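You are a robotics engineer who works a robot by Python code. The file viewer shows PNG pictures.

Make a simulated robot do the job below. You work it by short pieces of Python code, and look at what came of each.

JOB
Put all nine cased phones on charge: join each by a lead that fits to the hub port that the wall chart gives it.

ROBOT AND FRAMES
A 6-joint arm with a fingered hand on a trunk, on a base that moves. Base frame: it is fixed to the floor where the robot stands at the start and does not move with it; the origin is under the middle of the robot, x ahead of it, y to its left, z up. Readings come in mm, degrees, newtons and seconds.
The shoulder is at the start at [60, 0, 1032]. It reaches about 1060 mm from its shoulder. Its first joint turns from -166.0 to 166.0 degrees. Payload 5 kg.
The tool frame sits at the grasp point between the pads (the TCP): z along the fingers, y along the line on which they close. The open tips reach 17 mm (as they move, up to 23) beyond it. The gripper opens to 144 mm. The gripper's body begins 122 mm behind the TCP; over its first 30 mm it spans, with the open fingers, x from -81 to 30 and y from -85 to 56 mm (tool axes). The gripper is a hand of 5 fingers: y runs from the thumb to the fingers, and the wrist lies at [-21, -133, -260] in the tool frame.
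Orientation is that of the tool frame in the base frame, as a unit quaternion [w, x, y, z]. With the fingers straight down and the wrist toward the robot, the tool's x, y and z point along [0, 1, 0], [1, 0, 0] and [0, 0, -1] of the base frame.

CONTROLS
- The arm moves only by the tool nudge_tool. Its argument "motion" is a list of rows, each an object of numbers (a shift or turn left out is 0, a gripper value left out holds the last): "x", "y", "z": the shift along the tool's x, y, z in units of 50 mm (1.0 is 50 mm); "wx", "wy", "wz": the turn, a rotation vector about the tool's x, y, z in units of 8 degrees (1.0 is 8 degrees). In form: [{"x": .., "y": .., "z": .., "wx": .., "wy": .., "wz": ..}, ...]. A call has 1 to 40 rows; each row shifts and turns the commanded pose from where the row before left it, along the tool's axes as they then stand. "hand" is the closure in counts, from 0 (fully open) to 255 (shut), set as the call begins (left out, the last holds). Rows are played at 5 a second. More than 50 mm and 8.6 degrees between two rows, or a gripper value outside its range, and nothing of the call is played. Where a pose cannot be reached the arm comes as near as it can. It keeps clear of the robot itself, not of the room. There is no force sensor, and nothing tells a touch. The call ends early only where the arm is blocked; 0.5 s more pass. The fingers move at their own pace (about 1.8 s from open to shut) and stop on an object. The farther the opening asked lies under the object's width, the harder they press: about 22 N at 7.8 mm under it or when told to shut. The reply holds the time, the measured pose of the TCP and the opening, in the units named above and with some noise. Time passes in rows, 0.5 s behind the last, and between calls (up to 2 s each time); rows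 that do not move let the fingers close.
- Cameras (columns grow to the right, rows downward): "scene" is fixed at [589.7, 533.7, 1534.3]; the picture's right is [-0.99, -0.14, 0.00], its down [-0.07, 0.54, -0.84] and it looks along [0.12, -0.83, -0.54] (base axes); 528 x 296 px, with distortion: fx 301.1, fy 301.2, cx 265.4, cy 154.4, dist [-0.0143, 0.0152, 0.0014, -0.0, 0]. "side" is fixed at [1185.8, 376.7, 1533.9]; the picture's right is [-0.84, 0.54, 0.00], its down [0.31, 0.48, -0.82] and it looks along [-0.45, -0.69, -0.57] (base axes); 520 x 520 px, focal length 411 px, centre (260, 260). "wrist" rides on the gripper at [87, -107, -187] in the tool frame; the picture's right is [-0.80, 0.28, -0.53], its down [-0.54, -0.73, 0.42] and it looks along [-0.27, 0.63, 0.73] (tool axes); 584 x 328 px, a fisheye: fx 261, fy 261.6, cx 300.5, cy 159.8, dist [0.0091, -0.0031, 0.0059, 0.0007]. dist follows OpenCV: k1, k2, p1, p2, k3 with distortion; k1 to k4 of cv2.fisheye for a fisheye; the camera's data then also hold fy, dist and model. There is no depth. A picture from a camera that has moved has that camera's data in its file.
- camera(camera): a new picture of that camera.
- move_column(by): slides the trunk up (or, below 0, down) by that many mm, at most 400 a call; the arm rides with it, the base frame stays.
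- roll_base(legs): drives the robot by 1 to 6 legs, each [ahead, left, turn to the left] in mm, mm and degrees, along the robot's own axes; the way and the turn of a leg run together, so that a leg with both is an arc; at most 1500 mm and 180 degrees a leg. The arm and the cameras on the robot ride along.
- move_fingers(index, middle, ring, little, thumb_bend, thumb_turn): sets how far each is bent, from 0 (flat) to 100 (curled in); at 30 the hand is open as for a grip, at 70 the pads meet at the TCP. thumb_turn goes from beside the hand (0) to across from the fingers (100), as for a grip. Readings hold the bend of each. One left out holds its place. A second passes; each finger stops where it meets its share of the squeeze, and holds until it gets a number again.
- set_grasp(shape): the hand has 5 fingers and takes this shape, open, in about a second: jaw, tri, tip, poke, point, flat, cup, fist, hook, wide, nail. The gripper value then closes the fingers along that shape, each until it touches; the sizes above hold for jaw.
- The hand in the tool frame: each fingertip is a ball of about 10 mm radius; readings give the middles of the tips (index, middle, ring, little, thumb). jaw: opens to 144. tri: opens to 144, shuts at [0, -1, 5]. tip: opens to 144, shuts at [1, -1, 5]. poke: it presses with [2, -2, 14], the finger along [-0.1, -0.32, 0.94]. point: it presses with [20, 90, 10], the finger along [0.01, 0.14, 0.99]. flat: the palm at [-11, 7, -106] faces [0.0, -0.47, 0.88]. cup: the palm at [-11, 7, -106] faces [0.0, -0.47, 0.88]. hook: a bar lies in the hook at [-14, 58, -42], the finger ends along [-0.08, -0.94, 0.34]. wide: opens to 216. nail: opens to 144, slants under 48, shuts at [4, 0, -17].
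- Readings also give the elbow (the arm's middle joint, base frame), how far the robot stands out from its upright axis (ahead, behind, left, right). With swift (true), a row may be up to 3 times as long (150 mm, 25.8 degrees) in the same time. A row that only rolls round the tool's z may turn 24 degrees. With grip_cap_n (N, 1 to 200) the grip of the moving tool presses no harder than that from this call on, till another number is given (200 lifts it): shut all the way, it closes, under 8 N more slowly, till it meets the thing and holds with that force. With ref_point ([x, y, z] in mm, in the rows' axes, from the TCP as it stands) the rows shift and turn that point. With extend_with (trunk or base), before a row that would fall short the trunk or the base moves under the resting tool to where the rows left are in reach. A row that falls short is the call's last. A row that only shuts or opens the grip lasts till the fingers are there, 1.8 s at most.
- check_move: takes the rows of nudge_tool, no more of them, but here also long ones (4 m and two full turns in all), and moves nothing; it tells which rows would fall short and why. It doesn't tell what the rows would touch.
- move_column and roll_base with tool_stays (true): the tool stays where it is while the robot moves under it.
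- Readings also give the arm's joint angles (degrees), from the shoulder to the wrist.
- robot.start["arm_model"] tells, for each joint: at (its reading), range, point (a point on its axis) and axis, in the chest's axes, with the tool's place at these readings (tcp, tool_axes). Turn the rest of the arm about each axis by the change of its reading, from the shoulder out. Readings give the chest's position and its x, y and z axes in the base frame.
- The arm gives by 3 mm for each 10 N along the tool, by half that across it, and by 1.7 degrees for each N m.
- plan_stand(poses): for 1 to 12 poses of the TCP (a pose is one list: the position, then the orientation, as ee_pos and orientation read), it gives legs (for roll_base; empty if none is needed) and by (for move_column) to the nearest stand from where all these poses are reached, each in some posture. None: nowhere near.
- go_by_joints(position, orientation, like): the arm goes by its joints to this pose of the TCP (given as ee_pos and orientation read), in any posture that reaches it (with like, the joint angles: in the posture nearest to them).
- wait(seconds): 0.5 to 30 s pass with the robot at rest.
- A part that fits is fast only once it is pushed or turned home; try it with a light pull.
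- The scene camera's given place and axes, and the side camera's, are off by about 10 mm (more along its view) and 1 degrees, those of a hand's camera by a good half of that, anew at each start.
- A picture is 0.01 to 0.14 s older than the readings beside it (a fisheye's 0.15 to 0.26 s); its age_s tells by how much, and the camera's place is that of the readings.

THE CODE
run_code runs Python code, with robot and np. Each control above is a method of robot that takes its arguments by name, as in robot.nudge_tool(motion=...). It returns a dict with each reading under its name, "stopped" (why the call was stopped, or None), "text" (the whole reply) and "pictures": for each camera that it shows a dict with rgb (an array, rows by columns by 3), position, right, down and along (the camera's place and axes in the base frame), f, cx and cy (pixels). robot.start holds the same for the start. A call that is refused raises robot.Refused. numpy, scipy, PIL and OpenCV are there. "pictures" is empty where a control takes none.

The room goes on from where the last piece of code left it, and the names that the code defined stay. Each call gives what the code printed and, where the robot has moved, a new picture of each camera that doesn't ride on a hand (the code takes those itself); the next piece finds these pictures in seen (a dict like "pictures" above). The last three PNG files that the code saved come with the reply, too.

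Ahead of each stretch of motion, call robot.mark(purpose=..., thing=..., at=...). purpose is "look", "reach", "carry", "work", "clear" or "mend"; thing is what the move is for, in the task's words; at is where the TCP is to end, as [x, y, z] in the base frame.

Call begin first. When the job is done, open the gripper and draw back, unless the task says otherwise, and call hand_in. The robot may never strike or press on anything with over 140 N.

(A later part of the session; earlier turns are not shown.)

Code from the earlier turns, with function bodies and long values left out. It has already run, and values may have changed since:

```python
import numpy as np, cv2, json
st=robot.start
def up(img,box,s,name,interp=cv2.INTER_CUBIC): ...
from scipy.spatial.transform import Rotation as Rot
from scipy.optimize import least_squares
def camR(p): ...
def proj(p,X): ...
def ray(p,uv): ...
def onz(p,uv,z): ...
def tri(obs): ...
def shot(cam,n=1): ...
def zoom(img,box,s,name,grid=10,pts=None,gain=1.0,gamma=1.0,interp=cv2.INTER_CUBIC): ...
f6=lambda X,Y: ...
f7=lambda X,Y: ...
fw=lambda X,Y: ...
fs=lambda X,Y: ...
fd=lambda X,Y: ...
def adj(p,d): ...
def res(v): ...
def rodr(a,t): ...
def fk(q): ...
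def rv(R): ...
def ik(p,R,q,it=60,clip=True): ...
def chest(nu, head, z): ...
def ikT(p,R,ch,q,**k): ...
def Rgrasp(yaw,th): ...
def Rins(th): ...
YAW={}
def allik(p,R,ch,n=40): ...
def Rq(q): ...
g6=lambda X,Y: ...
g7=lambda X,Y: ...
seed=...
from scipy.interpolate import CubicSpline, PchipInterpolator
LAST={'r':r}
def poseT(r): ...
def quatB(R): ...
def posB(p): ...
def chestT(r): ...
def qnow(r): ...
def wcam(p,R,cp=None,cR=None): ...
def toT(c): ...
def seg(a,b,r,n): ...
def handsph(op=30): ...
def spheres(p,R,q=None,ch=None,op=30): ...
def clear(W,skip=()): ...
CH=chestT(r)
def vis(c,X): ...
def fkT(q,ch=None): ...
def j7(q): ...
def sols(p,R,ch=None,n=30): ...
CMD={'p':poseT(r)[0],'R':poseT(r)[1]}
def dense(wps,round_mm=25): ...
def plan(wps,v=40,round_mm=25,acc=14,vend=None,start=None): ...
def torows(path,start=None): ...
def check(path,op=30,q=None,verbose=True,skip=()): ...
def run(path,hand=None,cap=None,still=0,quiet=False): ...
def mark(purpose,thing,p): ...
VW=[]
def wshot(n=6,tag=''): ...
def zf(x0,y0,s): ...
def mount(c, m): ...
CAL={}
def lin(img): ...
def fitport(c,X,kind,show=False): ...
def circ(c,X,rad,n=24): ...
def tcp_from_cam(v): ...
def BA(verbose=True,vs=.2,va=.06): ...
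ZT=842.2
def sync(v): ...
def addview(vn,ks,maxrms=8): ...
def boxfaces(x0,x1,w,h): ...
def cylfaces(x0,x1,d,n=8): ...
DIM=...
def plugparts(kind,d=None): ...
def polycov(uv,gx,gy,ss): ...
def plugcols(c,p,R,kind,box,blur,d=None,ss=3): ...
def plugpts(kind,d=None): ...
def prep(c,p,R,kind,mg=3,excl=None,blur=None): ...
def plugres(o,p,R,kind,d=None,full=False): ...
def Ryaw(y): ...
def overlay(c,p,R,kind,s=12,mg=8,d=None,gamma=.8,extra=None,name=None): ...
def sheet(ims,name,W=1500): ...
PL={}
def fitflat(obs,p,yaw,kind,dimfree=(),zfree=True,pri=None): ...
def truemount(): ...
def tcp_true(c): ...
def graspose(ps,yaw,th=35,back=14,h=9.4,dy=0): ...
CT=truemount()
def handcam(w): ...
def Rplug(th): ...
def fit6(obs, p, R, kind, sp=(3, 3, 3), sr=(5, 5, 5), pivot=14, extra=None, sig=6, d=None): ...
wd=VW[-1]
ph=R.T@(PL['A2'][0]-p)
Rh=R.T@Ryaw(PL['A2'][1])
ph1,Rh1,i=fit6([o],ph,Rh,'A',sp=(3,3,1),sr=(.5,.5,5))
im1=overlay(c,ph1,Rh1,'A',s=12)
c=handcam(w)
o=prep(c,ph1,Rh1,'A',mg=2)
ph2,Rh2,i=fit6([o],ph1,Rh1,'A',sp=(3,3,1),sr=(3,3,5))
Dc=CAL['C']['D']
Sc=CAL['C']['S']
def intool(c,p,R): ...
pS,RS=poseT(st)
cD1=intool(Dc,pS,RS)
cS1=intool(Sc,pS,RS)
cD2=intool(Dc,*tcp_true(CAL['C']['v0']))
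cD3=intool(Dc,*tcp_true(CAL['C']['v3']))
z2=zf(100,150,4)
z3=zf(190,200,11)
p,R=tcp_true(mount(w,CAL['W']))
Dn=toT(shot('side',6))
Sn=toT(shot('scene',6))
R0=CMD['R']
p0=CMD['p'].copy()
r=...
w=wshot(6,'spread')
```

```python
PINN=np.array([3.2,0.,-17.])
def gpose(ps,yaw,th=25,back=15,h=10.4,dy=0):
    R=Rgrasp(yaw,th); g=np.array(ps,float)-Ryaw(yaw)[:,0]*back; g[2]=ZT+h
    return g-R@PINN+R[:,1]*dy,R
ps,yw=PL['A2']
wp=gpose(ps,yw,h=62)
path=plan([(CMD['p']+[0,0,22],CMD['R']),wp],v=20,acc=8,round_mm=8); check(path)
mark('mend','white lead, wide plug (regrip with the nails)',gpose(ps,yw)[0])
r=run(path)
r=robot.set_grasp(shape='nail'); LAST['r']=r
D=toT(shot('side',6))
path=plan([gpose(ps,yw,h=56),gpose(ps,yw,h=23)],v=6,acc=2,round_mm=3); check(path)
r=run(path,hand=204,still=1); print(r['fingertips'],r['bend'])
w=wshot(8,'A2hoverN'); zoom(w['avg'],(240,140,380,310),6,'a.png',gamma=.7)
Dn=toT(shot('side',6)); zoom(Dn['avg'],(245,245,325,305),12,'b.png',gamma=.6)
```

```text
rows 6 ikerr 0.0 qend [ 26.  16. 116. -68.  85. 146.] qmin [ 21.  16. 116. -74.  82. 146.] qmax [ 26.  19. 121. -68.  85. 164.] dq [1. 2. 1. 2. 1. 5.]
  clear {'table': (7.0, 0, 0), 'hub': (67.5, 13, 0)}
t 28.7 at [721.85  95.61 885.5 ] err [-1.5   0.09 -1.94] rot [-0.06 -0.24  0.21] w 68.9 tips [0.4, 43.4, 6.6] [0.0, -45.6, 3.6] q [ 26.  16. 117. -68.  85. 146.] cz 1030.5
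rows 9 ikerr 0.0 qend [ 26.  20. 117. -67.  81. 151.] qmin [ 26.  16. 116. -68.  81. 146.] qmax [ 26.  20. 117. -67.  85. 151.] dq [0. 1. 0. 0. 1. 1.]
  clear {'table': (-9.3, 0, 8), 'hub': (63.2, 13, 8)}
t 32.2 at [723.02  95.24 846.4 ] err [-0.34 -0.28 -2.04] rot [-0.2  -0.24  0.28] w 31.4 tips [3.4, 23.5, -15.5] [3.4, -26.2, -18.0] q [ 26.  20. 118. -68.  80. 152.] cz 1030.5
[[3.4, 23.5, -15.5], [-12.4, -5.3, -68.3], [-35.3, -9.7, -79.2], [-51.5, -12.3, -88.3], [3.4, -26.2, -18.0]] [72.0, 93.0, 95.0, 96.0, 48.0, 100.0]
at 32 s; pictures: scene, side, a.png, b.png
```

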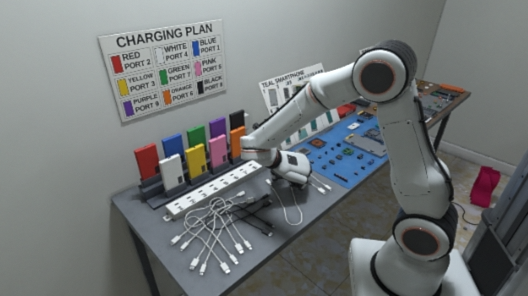

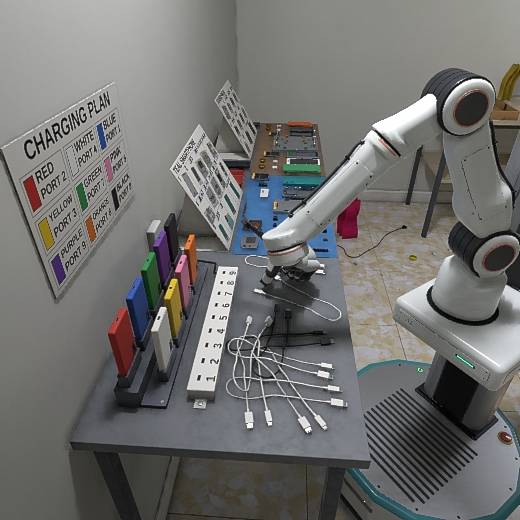

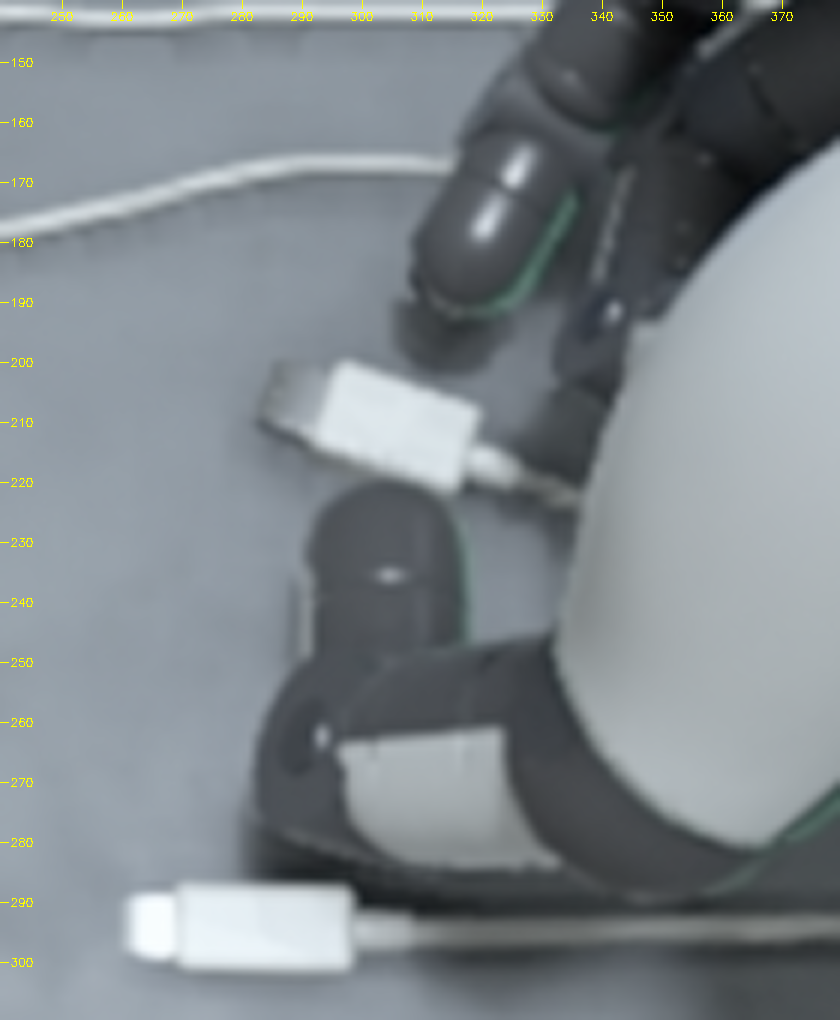

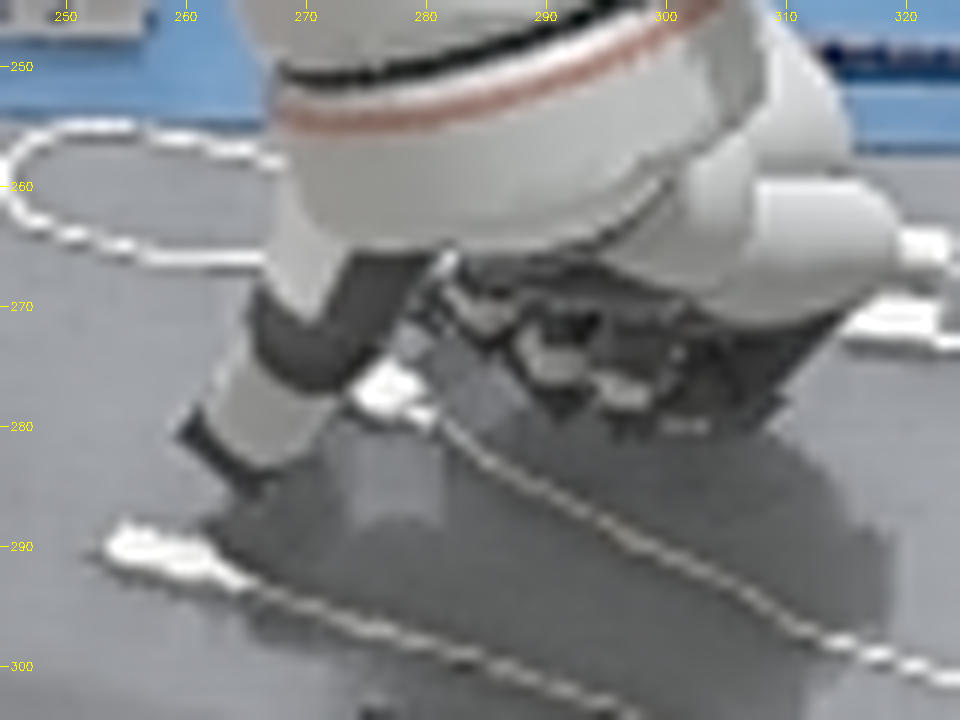

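```python
def wc(w,pose=None):
    # true camera of a wrist view, from the mean of the readings (or from a given TCP pose)
    if pose is None:
        p1,R1=tcp_true(mount(w,CAL['W'])); p2,R2=poseT(w['r']); pose=((p1+p2)/2,Rot.from_matrix([R1,R2]).mean().as_matrix())
    p,R=pose; c=dict(CT); c['position']=p+R@CT['position']
    for k in('right','down','along'): c[k]=R@CT[k]
    c['avg']=w['avg']; c['pose']=pose; return c
def fixcam(cam,n=6):
    s=toT(shot(cam,n)); return mount(s,CAL['D' if cam=='side' else 'S'])
w=VW[-1]; c=wc(w); print(c['pose'][0]-CMD['p'])
a=onz(c,(295,205.5),850)[0]; b=onz(c,(318,214),850)[0]; print(a,b)
y0=np.degrees(np.arctan2(*(a-b)[1::-1])); a[2]=846.1
thumb=[(288,232),(295,221),(305,218.5),(316,222),(320,240),(288,240)]
o=prep(c,a,Ryaw(y0),'A',mg=2,excl=[thumb]); p,y,d,e=fitflat([o],a,y0,'A',('L','W','l'),zfree=False); print(p,y,d,e)
a=onz(c,(269,294),848.7)[0]; b=onz(c,(298.5,294),848.7)[0]; y0=np.degrees(np.arctan2(*(a-b)[1::-1])); a[2]=845.5
o=prep(c,a,Ryaw(y0),'C',mg=2); pc,yc,dc,e=fitflat([o],a,y0,'C',('L','W','l','w'),zfree=False); print(pc,yc,dc,e)
sheet([overlay(c,p,Ryaw(y),'A',d=d),overlay(c,pc,Ryaw(yc),'C',d=dc)],'a.png')
PL['A2']=(p,y); PL['C2']=(pc,yc)
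```

```text
[-0.5  -0.83 -0.45]
[729.99  88.66 850.  ] [712.71 103.07 850.  ]
[731.51  89.05 846.1 ] -37.74604254887075 {'L': np.float64(23.094728097111787), 'W': np.float64(15.294279745457978), 'H': 7.8, 'l': np.float64(5.433433538171425), 'w': 12.0, 'h': 4.5, 'rl': 8.0, 'rd': 5.0} 6.948899122873531
[777.51 157.48 845.5 ] -20.070806918367445 {'L': np.float64(22.720798197090538), 'W': np.float64(11.474162503266955), 'H': 6.5, 'l': np.float64(5.987450670750802), 'w': np.float64(8.947191669744027), 'h': 2.6, 'rl': 8.0, 'rd': 4.5} 9.401240169662293
at 32 s; pictures: a.png
```

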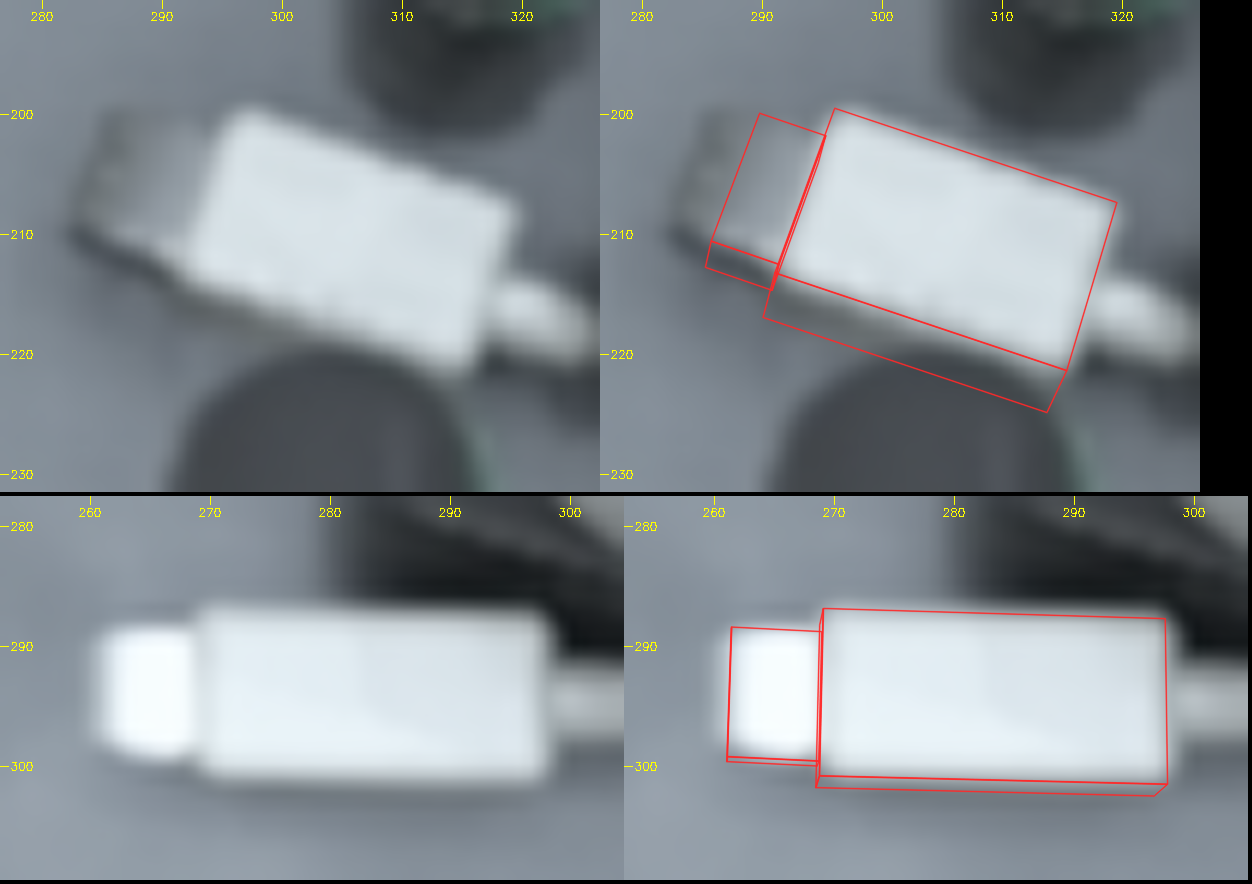

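```python
DIM['A'].update(L=23.3,W=15.6,l=9.); DIM['C'].update(L=23.2,W=11.6,l=6.5)
CMD['p']=CMD['p']+[-.5,-.4,-1.2]
ps,yw=PL['A2']
path=plan([gpose(ps,yw,h=9.5,dy=.6)],v=6,acc=4,vend=2)
mark('reach','white lead, wide plug',path[-1][0])
r=run(path,still=1); print(r['fingertips'])
w1=wshot(8,'A2downN')
r=run([],hand=255,cap=5,still=3); print(r['fingertips'],r['bend'])
w2=wshot(8,'A2shutN')
sheet([zoom(v['avg'],(265,165,345,265),9,None,gamma=.7) for v in(w1,w2)],'a.png')
```

```text
t 33.4 at [724.37  95.77 836.2 ] err [1.71 0.63 1.26] rot [-0.2  -0.24  0.35] w 28.9 tips [2.3, 25.3, -16.2] [2.6, -25.9, -17.8] q [ 26.  22. 118. -68.  79. 154.] cz 1030.5
[[2.3, 25.3, -16.2], [-12.0, -5.5, -67.5], [-34.7, -10.2, -77.9], [-51.3, -12.1, -88.4], [2.6, -25.9, -17.8]]
t 35.1 at [724.23  95.79 836.5 ] err [1.57 0.65 1.56] rot [-0.2  -0.24  0.35] w 9.3 tips [5.0, 12.7, -15.6] [2.8, -19.5, -17.2] q [ 26.  22. 118. -68.  79. 154.] cz 1030.5
[[5.0, 12.7, -15.6], [-12.0, -5.6, -76.3], [-35.2, -9.4, -85.4], [-51.8, -11.3, -94.5], [2.8, -19.5, -17.2]] [74.0, 97.0, 99.0, 100.0, 51.0, 100.0]
at 35 s; pictures: scene, side, a.png
```

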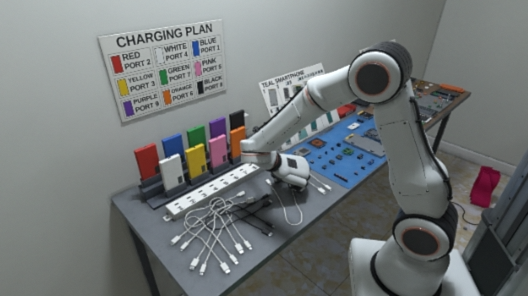

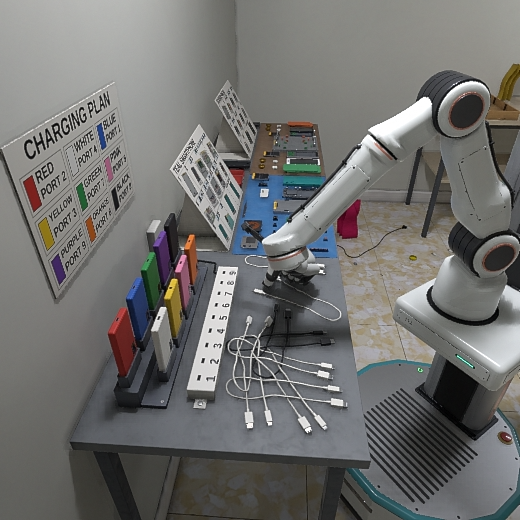

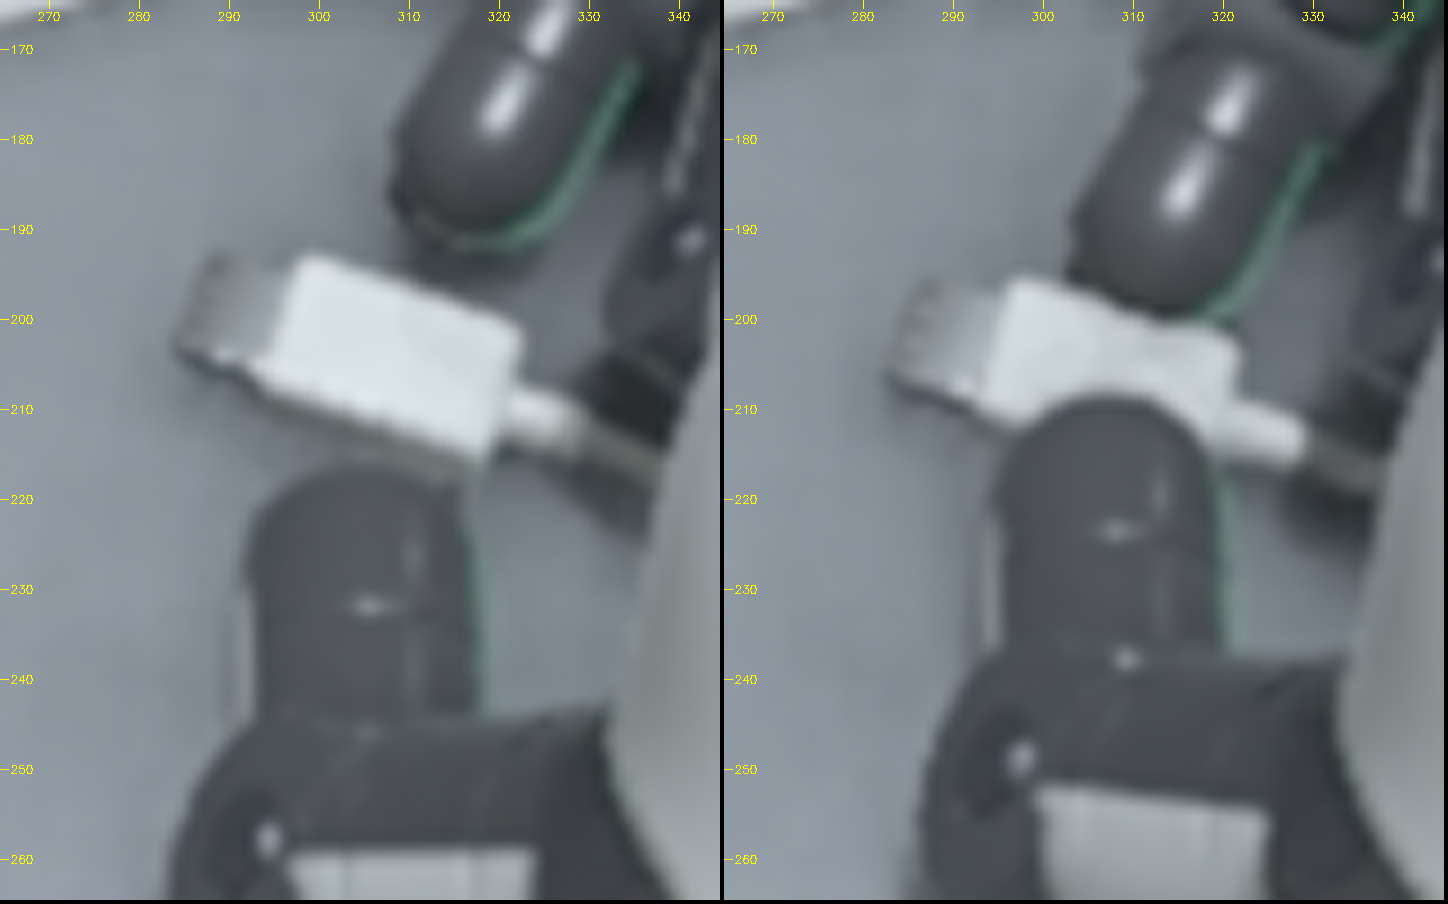

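```python
p0=CMD['p'].copy(); R0=CMD['R']
mark('carry','white lead, wide plug',p0+[0,0,36])
r=run([(p0+[0,0,h],R0) for h in(4,12,20,28,36)],still=1); print(r['fingertips'],r['bend'])
w3=wshot(8,'A2lift')
sheet([zoom(v['avg'],(265,165,345,265),9,None,gamma=.7) for v in(w2,w3)],'a.png')
Dn=toT(shot('side',6)); zoom(Dn['avg'],(245,235,325,305),12,'b.png',gamma=.6)
```

```text
t 36.7 at [722.62  95.44 872.3 ] err [-0.05  0.3   1.36] rot [-0.1  -0.21 -0.22] w 8.0 tips [3.8, 12.3, -14.6] [2.7, -17.6, -17.8] q [ 26.  18. 117. -68.  83. 149.] cz 1030.5
[[3.8, 12.3, -14.6], [-12.4, -5.1, -77.2], [-36.4, -8.1, -87.0], [-52.0, -8.7, -96.5], [2.7, -17.6, -17.8]] [74.0, 98.0, 99.0, 100.0, 51.0, 100.0]
at 37 s; pictures: scene, side, a.png, b.png
```

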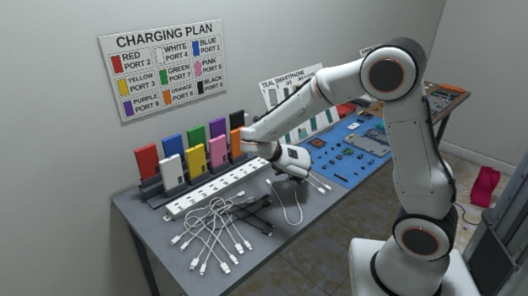

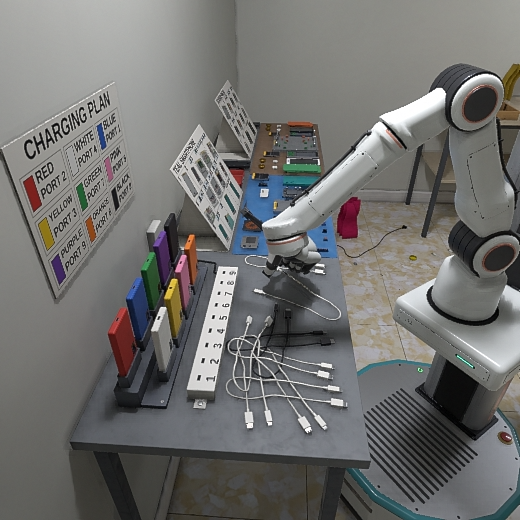

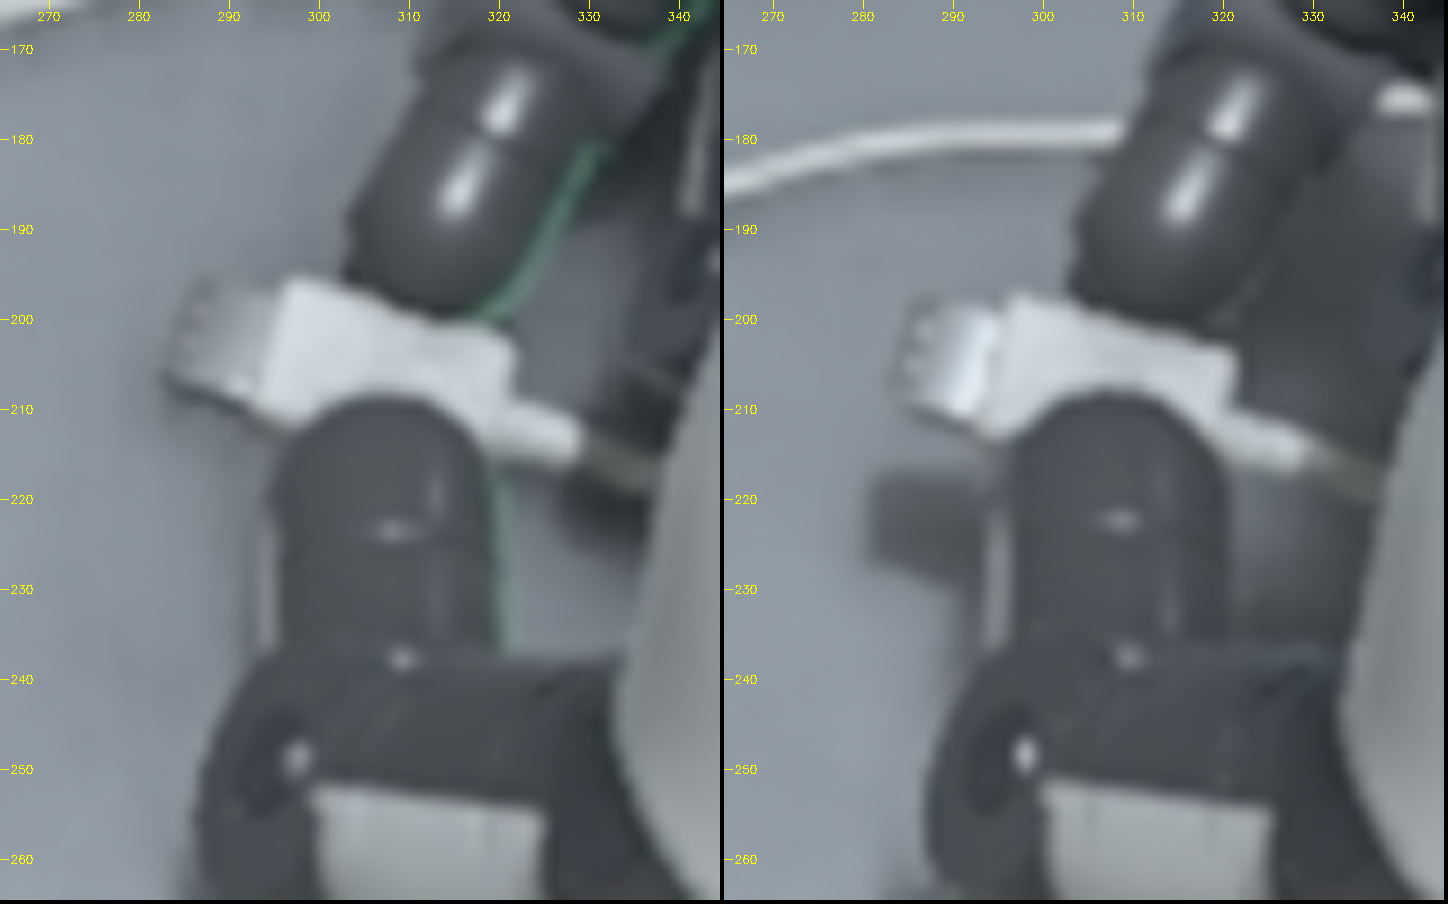

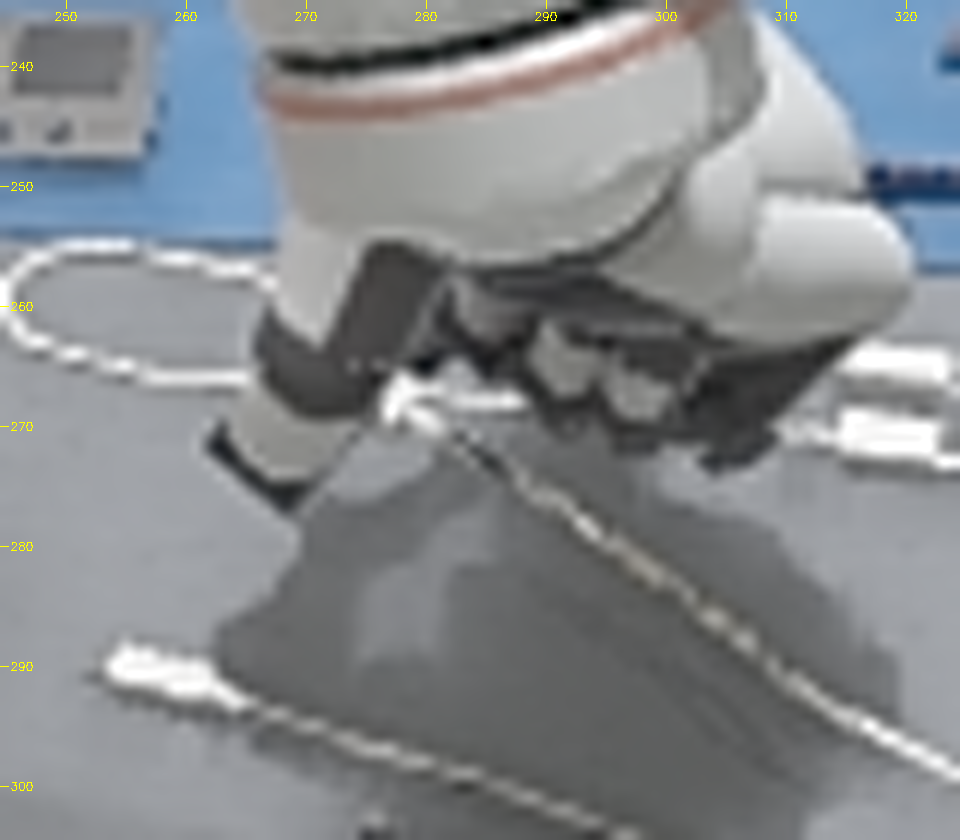

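```python
mark('carry','white lead, wide plug',CMD['p']+[0,0,14])
p0=CMD['p'].copy(); R0=CMD['R']
r=run([(p0+[0,0,h],R0) for h in(5,10,14)],cap=14,hand=255,still=1); print(r['fingertips'],r['bend'])
w4=wshot(8,'A2lift2')
sheet([zoom(v['avg'],(265,165,345,265),9,None,gamma=.7) for v in(w3,w4)],'a.png')
zoom(w4['avg'],(0,0,584,328),2,'b.png',grid=20)
```

```text
t 37.5 at [722.78  94.56 885.5 ] err [ 0.12 -0.58  0.56] rot [-0.1  -0.18 -0.16] w 8.4 tips [4.2, 12.3, -15.8] [2.7, -17.6, -17.8] q [ 26.  16. 116. -68.  85. 147.] cz 1030.5
[[4.2, 12.3, -15.8], [-12.4, -3.8, -82.7], [-34.6, -7.4, -92.8], [-52.3, -7.3, -99.4], [2.7, -17.6, -17.8]] [74.0, 100.0, 100.0, 100.0, 51.0, 100.0]
at 38 s; pictures: scene, side, a.png, b.png
```

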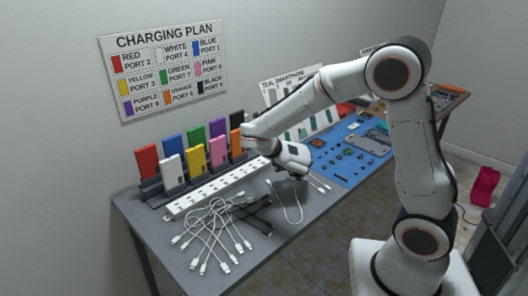

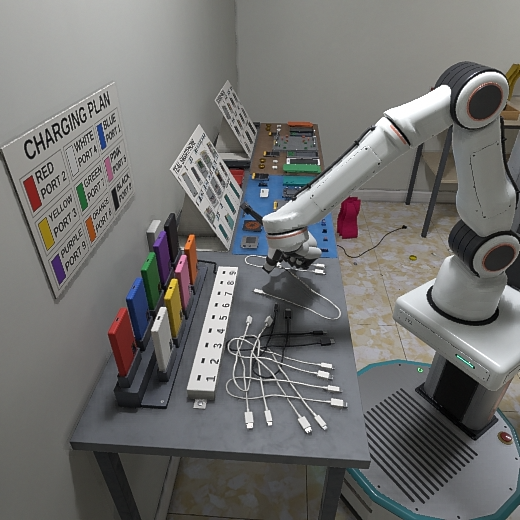

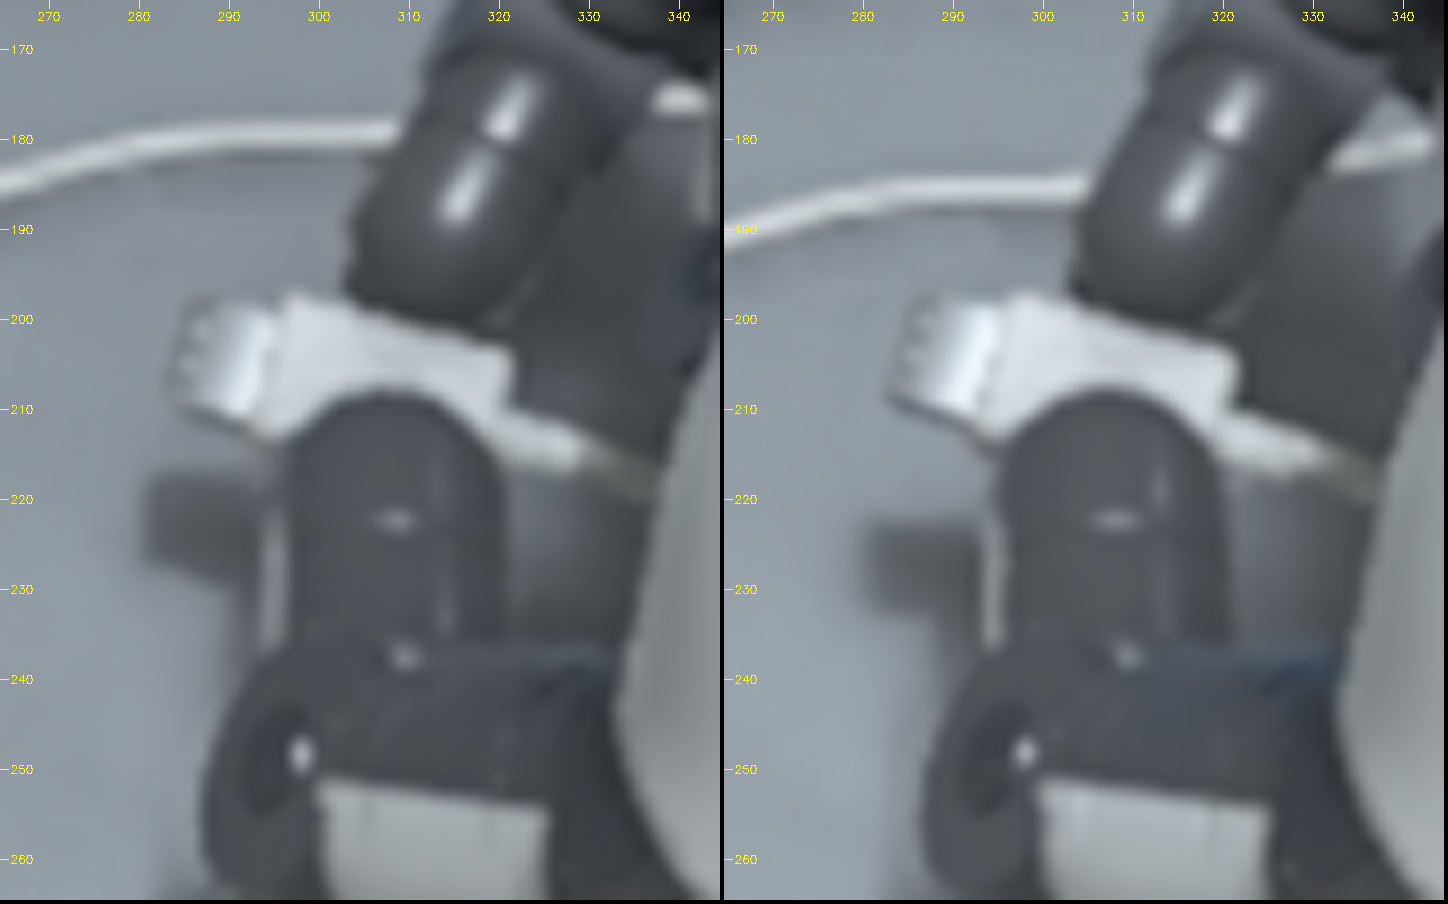

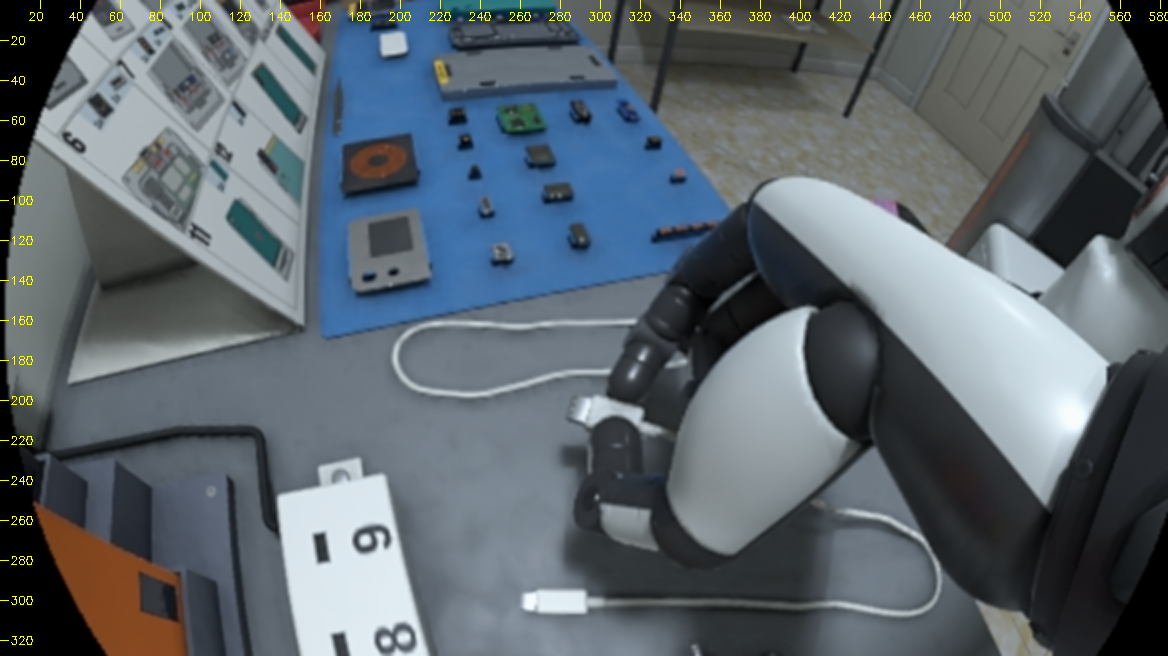

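```python
def darkmask(w,thr=100,box=(285,170,345,245)):
    g=w['avg'].mean(2); m=np.zeros(g.shape,np.uint8); x0,y0,x1,y1=box; m[y0:y1,x0:x1]=g[y0:y1,x0:x1]<thr; return m
def ell(cx,cy,rr,n=16): t=np.linspace(0,2*np.pi,n,endpoint=False); return np.c_[cx+rr*np.cos(t),cy+rr*np.sin(t)]
ims=[]
p,R=wc(w1)['pose']; ph=R.T@(PL['A2'][0]-p); Rh=R.T@Ryaw(PL['A2'][1]); print('table',ph)
for w,ex in [(w1,[ell(305,229,13.8),ell(318,182,11)]),(w2,[ell(307.5,221,14),ell(313,191,11)]),(w4,[ell(308,220.5,14),ell(313,191,11)])]:
    c=handcam(w); o=prep(c,ph,Rh,'A',mg=2,excl=ex)
    p1,R1,i=fit6([o],ph,Rh,'A',sp=(3,3,1.),sr=(8,8,8)); print(p1,i); ims.append(overlay(c,p1,R1,'A',s=12))
sheet(ims,'a.png')
PHd=(p1,R1)
def Rinsert(Rh,yaw=-0.48):
    Rw=Ryaw(yaw)@np.c_[[0,0,-1.],[0,-1.,0],[-1.,0,0]]; return Rw@Rh.T
Ri=Rinsert(Rplug(25)); print(np.degrees(rv(Ri@Rins(25).T)))
q0=qnow(LAST['r'])
for p in ([800,380,960],[780,330,980],[820,420,930]):
    q,e,s=ikT(np.array(p,float),Ri,chestT(LAST['r']),[25,20,120,-38,-38,-28]); print(p,q.round(0))
    for t in np.linspace(0,1,9):
        qq=q0*(1-t)+q*t; a,b=fkT(qq); cl=clear(spheres(a,b,qq,CH,16)); k=min(cl,key=lambda k:cl[k][0]); print('   ',a.round(0),(b@Rplug(25)[:,0]).round(2),k,cl[k])
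```

```text
table [13.13  0.49 -4.62]
[13.61 -0.28 -4.65] {'v': array([ 0.42,  0.95,  0.31,  1.07,  0.28, -0.73]), 'sd': array([0.11, 0.63, 1.03, 0.85, 1.52, 0.88]), 'rms': np.float64(8.876764661944012)}
[9.65 1.29 1.61] {'v': array([  1.76,   2.45,  -0.26,  -4.43,  30.2 , -12.95]), 'sd': array([0.2 , 0.76, 1.27, 1.75, 2.22, 1.26]), 'rms': np.float64(10.159108688575419)}
[16.29 -4.28 -7.57] {'v': array([  2.73,   7.79,   8.73,  37.84,  14.85, -18.8 ]), 'sd': array([0.16, 1.18, 2.05, 1.37, 1.91, 2.32]), 'rms': np.float64(14.495681061051785)}
[-0.    0.   -0.48]
[800, 380, 960] [ 27.   1. 140. -35. -45. -34.]
    [722.  95. 886.] [ 0.79 -0.61  0.  ] table (28.1, 0)
    [742. 140. 857.] [ 0.96 -0.14 -0.22] table (-1.5, 0)
    [749. 186. 840.] [ 0.87  0.36 -0.34] table (-11.0, 0)
    [751. 225. 833.] [ 0.54  0.74 -0.4 ] table (-11.0, 0)
    [754. 258. 835.] [ 0.12  0.89 -0.45] table (-11.0, 0)
    [763. 286. 846.] [-0.24  0.79 -0.56] table (-11.0, 0)
    [778. 315. 869.] [-0.41  0.54 -0.73] table (10.0, 10)
    [793. 346. 907.] [-0.32  0.24 -0.92] hub (27.6, 0)
    [800. 379. 963.] [ 0.  0. -1.] hub (78.7, 0)
[780, 330, 980] [ 35.  -6. 144. -48. -48. -24.]
    [722.  95. 886.] [ 0.79 -0.61  0.  ] table (28.1, 0)
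    [745. 127. 865.] [ 0.97 -0.16 -0.19] table (6.5, 0)
    [757. 161. 854.] [ 0.89  0.34 -0.31] table (-5.1, 0)
    [760. 191. 852.] [ 0.59  0.71 -0.38] table (-7.3, 0)
    [763. 217. 857.] [ 0.19  0.87 -0.45] table (-0.8, 0)
    [769. 240. 871.] [-0.17  0.8  -0.58] table (12.4, 10)
    [777. 265. 895.] [-0.36  0.55 -0.75] hub (25.6, 0)
    [784. 294. 932.] [-0.29  0.25 -0.92] hub (54.0, 0)
    [780. 329. 983.] [ 0.  0. -1.] hub (103.3, 0)
[820, 420, 930] [ 21.   9. 136. -23. -46. -42.]
    [722.  95. 886.] [ 0.79 -0.61  0.  ] table (28.1, 0)
    [740. 151. 849.] [ 0.96 -0.13 -0.24] table (-10.1, 0)
    [746. 206. 825.] [ 0.84  0.39 -0.37] table (-11.0, 0)
    [747. 253. 814.] [ 0.5   0.77 -0.4 ] table (-12.0, 19)
    [750. 292. 811.] [ 0.06  0.9  -0.43] table (-14.5, 13)
    [763. 325. 819.] [-0.31  0.79 -0.53] hub (-12.0, 19)
    [783. 356. 839.] [-0.46  0.53 -0.71] table (-11.0, 0)
    [805. 388. 876.] [-0.34  0.24 -0.91] hub (-2.7, 0)
    [820. 419. 933.] [ 0.  0. -1.] hub (47.1, 0)
at 38 s; pictures: a.png
```

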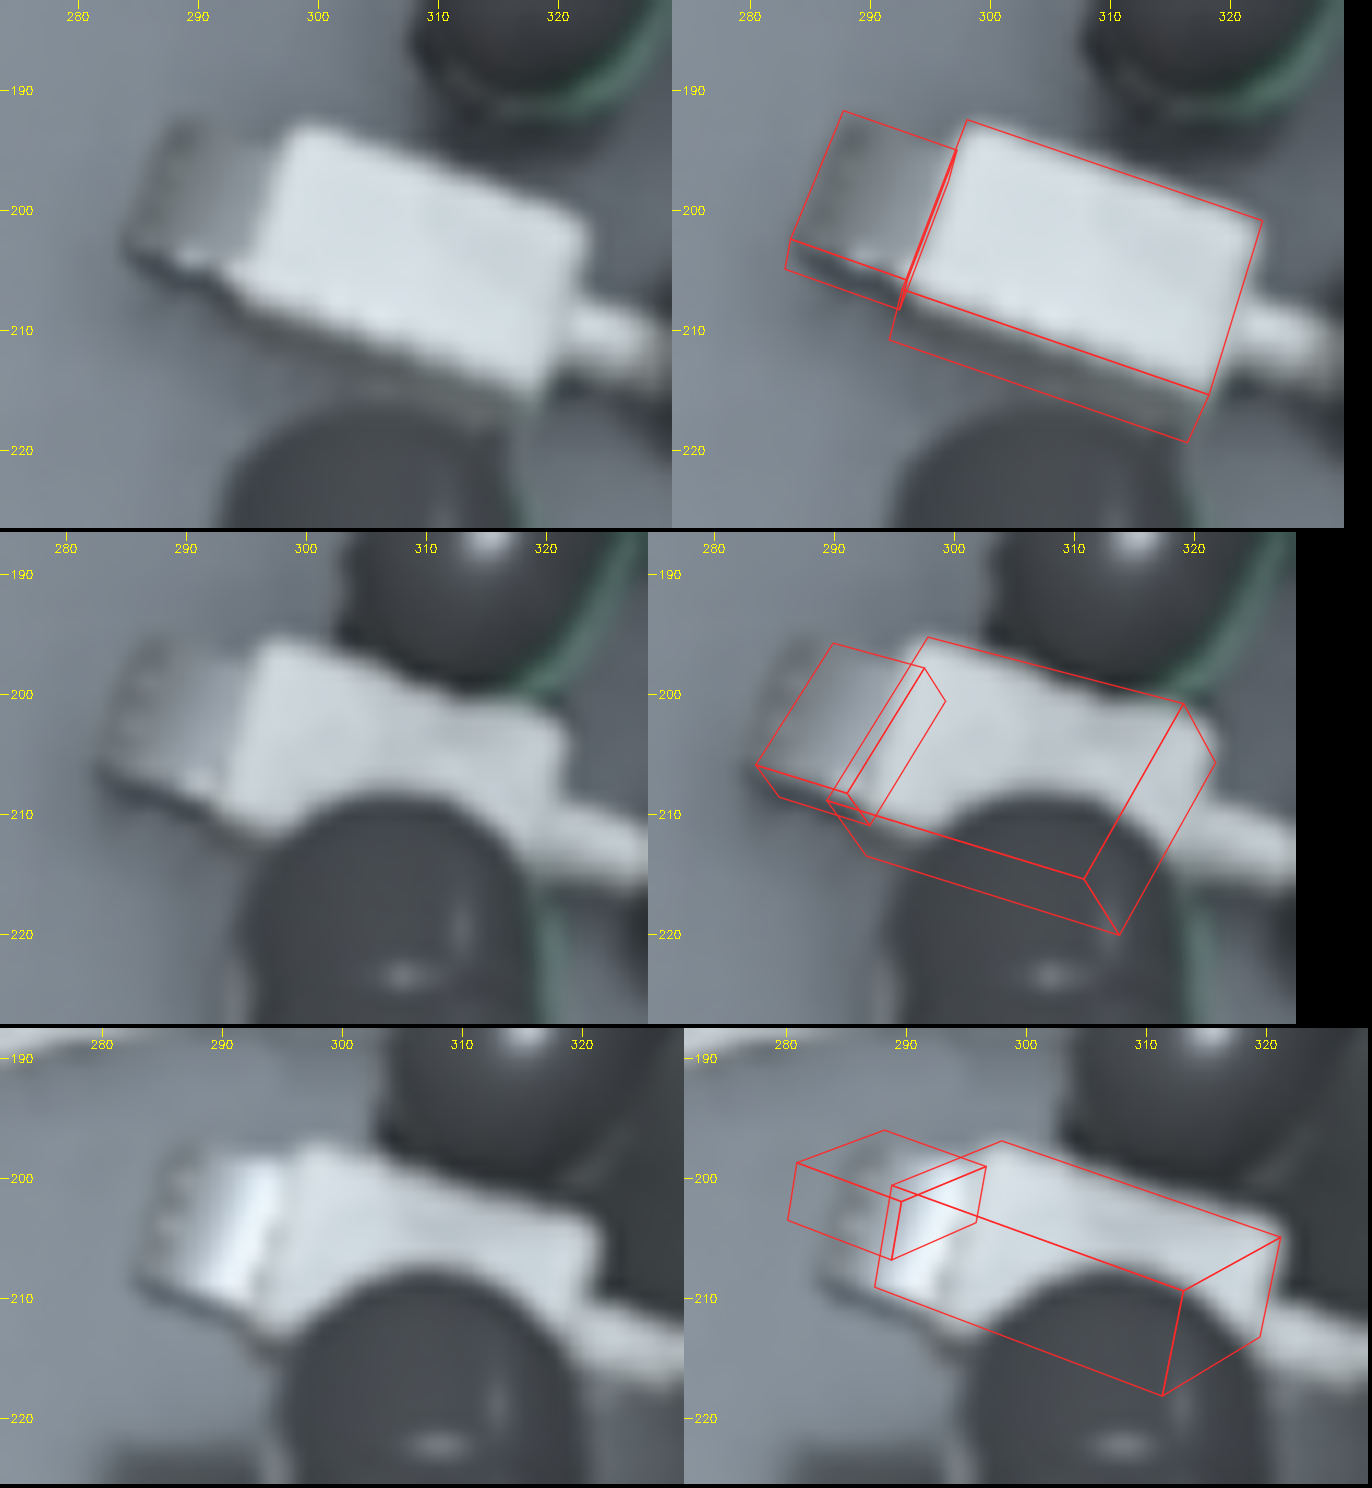

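```python
CH=chestT(LAST['r'])
for dn,dz in [(0,0),(0,100),(-80,0),(-80,100)]:
    ch=(CH[0]+[dn,0,dz],CH[1]); print(dn,dz); s_=''
    for nm,p,R,sd in [('h1',[880,475,885],Rins(25),seed['h1']),('h5',[880,295,885],Rins(25),seed['h1']),('h5hi',[860,295,960],Rins(25),seed['h1']),('h9',[880,115,885],Rins(25),seed['h9']),('red',[1012,481,1050],Rins(25),seed['red']),('white',[955,434,1010],Rins(25),seed['red']),('black',[1012,106,1050],Rins(25),seed['black'])]+[(k,CAL['X'][k],Rgrasp(YAW[k],25),seed[k]) for k in['A1','A3','A4','A5','A7','A8','A9']]:
        q,e,s=ikT(np.array(p,float),R,ch,np.array(sd)+[37,0,0,0,0,0],clip=False); s_+=f' {nm}:{q[2:].round(0).astype(int).tolist()}'+('!' if e>.5 else '')
    print(s_)
```

```text
0 0
 h1:[123, -16, -47, -46] h5:[128, -42, -59, -31] h5hi:[131, -51, -53, -21] h9:[119, -62, -71, -18] red:[94, -67, -26, -3] white:[110, -52, -34, -18] black:[89, -79, -66, 14] A1:[103, -122, -102, 98] A3:[69, -130, -135, 88] A4:[88, -147, -120, 69] A5:[111, -116, -89, 103] A7:[115, -107, -69, 111] A8:[129, -83, -24, 110] A9:[119, -83, -10, 117]
0 100
 h1:[120, -8, -59, -50] h5:[125, -31, -68, -41] h5hi:[131, -38, -62, -35] h9:[117, -56, -74, -30] red:[97, -44, -33, -26] white:[112, -34, -42, -34] black:[93, -72, -65, 1] A1:[103, -126, -90, 88] A3:[69, -139, -121, 79] A4:[88, -154, -106, 64] A5:[111, -118, -78, 91] A7:[115, -103, -61, 96] A8:[129, -49, -29, 76] A9:[119, -28, -18, 65]
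-80 0
 h1:[109, -27, -42, -40] h5:[113, -47, -55, -26] h5hi:[116, -55, -51, -17] h9:[105, -64, -68, -13] red:[74, -84, -27, 15] white:[93, -63, -33, -7] black:[70, -83, -65, 23] A1:[87, -117, -108, 107] A3:[37, -94, -177, 123]! A4:[67, -140, -134, 75] A5:[95, -114, -96, 109] A7:[99, -109, -76, 117] A8:[116, -95, -28, 121] A9:[105, -110, -14, 144]
-80 100
 h1:[106, -17, -51, -45] h5:[111, -37, -61, -35] h5hi:[117, -43, -57, -30] h9:[102, -58, -70, -23] red:[79, -60, -30, -10] white:[95, -45, -38, -25] black:[74, -76, -63, 10] A1:[87, -122, -97, 97] A3:[35, -119, -151, 98] A4:[66, -148, -120, 68] A5:[94, -117, -86, 99] A7:[99, -107, -68, 105] A8:[116, -68, -28, 91] A9:[105, -59, -14, 91]
at 38 s; pictures: none, as the robot has not moved
```

```python
q0=qnow(LAST['r']); q0,_,_=ikT(CMD['p'],CMD['R'],CH,q0)
pe=np.array([850,425,935.]); qe,e,s=ikT(pe,Ri,CH,[25,20,120,-30,-45,-38]); print(qe)
def jpath(q0,q1,pos=None,n=60):
    # wrist joints run linearly; the first three are solved so that the TCP follows pos(t)
    out=[]; q=np.array(q0,float); ch=chestT(LAST['r'])
    for t in np.linspace(0,1,n+1)[1:]:
        ql=np.array(q0)*(1-t)+np.array(q1)*t; q[3:]=ql[3:]
        if pos is None: q=ql
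        else:
            tgt=ch[1].T@(pos(t)-ch[0])
            for k in range(30):
                pp,RR,pts,axs=fk(q); er=tgt-pp
                if np.linalg.norm(er)<.01: break
                J=np.cross(axs[:3],pp-pts[:3]).T; q[:3]+=np.degrees(np.linalg.solve(J.T@J+100*np.eye(3),J.T@er))
        out.append((*fkT(q,ch),q.copy()))
    return out
cs=CubicSpline([0,.3,.65,1],[CMD['p'],[735,190,955],[790,340,985],pe],bc_type='natural')
JP=jpath(q0,qe,cs)
for i in range(3,60,4):
    p,R,q=JP[i]; Rp=R@Rplug(25); cl=clear(spheres(p,R,q,CH,16)); k=min(cl,key=lambda k:cl[k][0]); los=Dc['position']-p; los/=np.linalg.norm(los)
    print(i,p.round(0),q.round(0),'dir',Rp[:,0].round(2),'los in plug',(Rp.T@los).round(2),k,cl[k])
path=plan([(p,R) for p,R,q in JP],v=40,round_mm=0); print(len(path))
ext=plan([(np.array([990,480,1080.]),Ri)],start=path[-1],v=45)
print(robot.check_move(motion=torows(path+ext))['text'])
```

```text
[ 21.48  12.08 130.89 -26.31 -44.1  -39.8 ]
3 [724. 114. 902.] [ 26.   8. 121. -65.  76. 134.] dir [ 0.92 -0.38 -0.09] los in plug [-0.37  0.77  0.51] table (43.2, 0)
7 [725. 133. 918.] [ 27.   2. 125. -62.  68. 121.] dir [ 0.98 -0.12 -0.13] los in plug [-0.19  0.85  0.49] table (59.0, 0)
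11 [728. 154. 934.] [ 28.  -4. 128. -59.  59. 109.] dir [ 0.98  0.15 -0.15] los in plug [0.02 0.86 0.51] table (74.5, 0)
15 [732. 177. 948.] [ 28.  -8. 130. -57.  51.  97.] dir [ 0.9   0.41 -0.16] los in plug [0.22 0.79 0.56] table (89.2, 0)
19 [739. 204. 961.] [ 28. -10. 131. -54.  42.  84.] dir [ 0.75  0.64 -0.18] los in plug [0.39 0.65 0.65] hub (98.5, 0)
23 [747. 233. 971.] [ 27. -12. 132. -51.  33.  72.] dir [ 0.55  0.81 -0.22] los in plug [0.5  0.45 0.74] hub (100.9, 0)
27 [757. 263. 979.] [ 25. -12. 132. -48.  25.  59.] dir [ 0.32  0.9  -0.29] los in plug [0.53 0.2  0.82] hub (103.3, 0)
31 [769. 293. 984.] [ 24. -11. 131. -46.  16.  47.] dir [ 0.1   0.92 -0.39] los in plug [ 0.48 -0.06  0.87] hub (105.0, 0)
35 [781. 321. 986.] [ 23.  -9. 131. -43.   8.  35.] dir [-0.09  0.86 -0.5 ] los in plug [ 0.37 -0.29  0.88] front (99.1, 19)
39 [793. 346. 984.] [ 22.  -7. 131. -40.  -1.  22.] dir [-0.22  0.75 -0.62] los in plug [ 0.2  -0.49  0.85] front (96.3, 19)
43 [805. 367. 979.] [ 21.  -4. 131. -37. -10.  10.] dir [-0.29  0.6  -0.74] los in plug [ 0.   -0.64  0.77] hub (90.1, 10)
47 [816. 384. 970.] [ 21.  -1. 131. -35. -18.  -3.] dir [-0.3   0.44 -0.85] los in plug [-0.2  -0.73  0.66] hub (79.8, 10)
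51 [828. 399. 960.] [ 21.   3. 131. -32. -27. -15.] dir [-0.24  0.28 -0.93] los in plug [-0.4  -0.76  0.51] hub (70.0, 10)
55 [839. 413. 948.] [ 21.   7. 131. -29. -35. -27.] dir [-0.14  0.13 -0.98] los in plug [-0.57 -0.75  0.35] hub (60.1, 10)
59 [850. 425. 935.] [ 21.  12. 131. -26. -44. -40.] dir [-0.  0. -1.] los in plug [-0.71 -0.69  0.17] hub (49.4, 0)
37
Traceback (most recent call last):
  File "code42", line 25, in <module>
    print(robot.check_move(motion=torows(path+ext))['text'])
          ~~~~~~~~~~~~~~~~^^^^^^^^^^^^^^^^^^^^^^^^^
Refused: the rows must be a list of 1 to 40 entries
at 38 s; pictures: none, as the robot has not moved
```

```python
path=plan([(p,R) for p,R,q in JP],v=48,round_mm=0,acc=48); print(len(path))
ext=[(np.array([900,450,1080.]),Ri),(np.array([990,480,1080.]),Ri)]
print(robot.check_move(motion=torows(path+ext))['text'])
print([q.round(0) for q in sols(ext[1][0],Ri)],[q.round(0) for q in sols(pe,Ri)])
ext2=[(np.array([900,450,1080.]),Ri),(np.array([700,400,1000.]),Ri),(np.array([650,400,950.]),Rgrasp(180,-20)),(np.array([600,400,870.]),Rgrasp(180,25))]
print(robot.check_move(motion=torows(path+ext2))['text'])
```

```text
29
every row is in reach
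fingertips at the last pose, as now bent (base frame): [[1073.0, -198.0, 1086.0], [1020.0, -177.0, 1128.0], [1019.0, -181.0, 1153.0], [1018.0, -182.0, 1172.0], [1053.0, -221.0, 1087.0]]
[array([ 20.,  19.,  96., -72., -24.,   1.]), array([ 20.,  19.,  96.,  96.,  24., 169.])] [array([ 21.,  12., 131., -26., -44., -40.]), array([ 21.,  12., 131., 131.,  44., 117.])]
would fall short: row 31, 32 (row 31: joint 3 at its end (1 is at the shoulder); short by 41.0 mm and 0.0 degrees; another posture of the arm reaches the last pose; with extend_with the robot looks for a place from which the rows are in reach)
fingertips at the last pose, as now bent (base frame): [[731.0, -37.0, 887.0], [755.0, -75.0, 941.0], [772.0, -93.0, 940.0], [786.0, -106.0, 940.0], [713.0, -62.0, 889.0]]
at 38 s; pictures: scene, side
```

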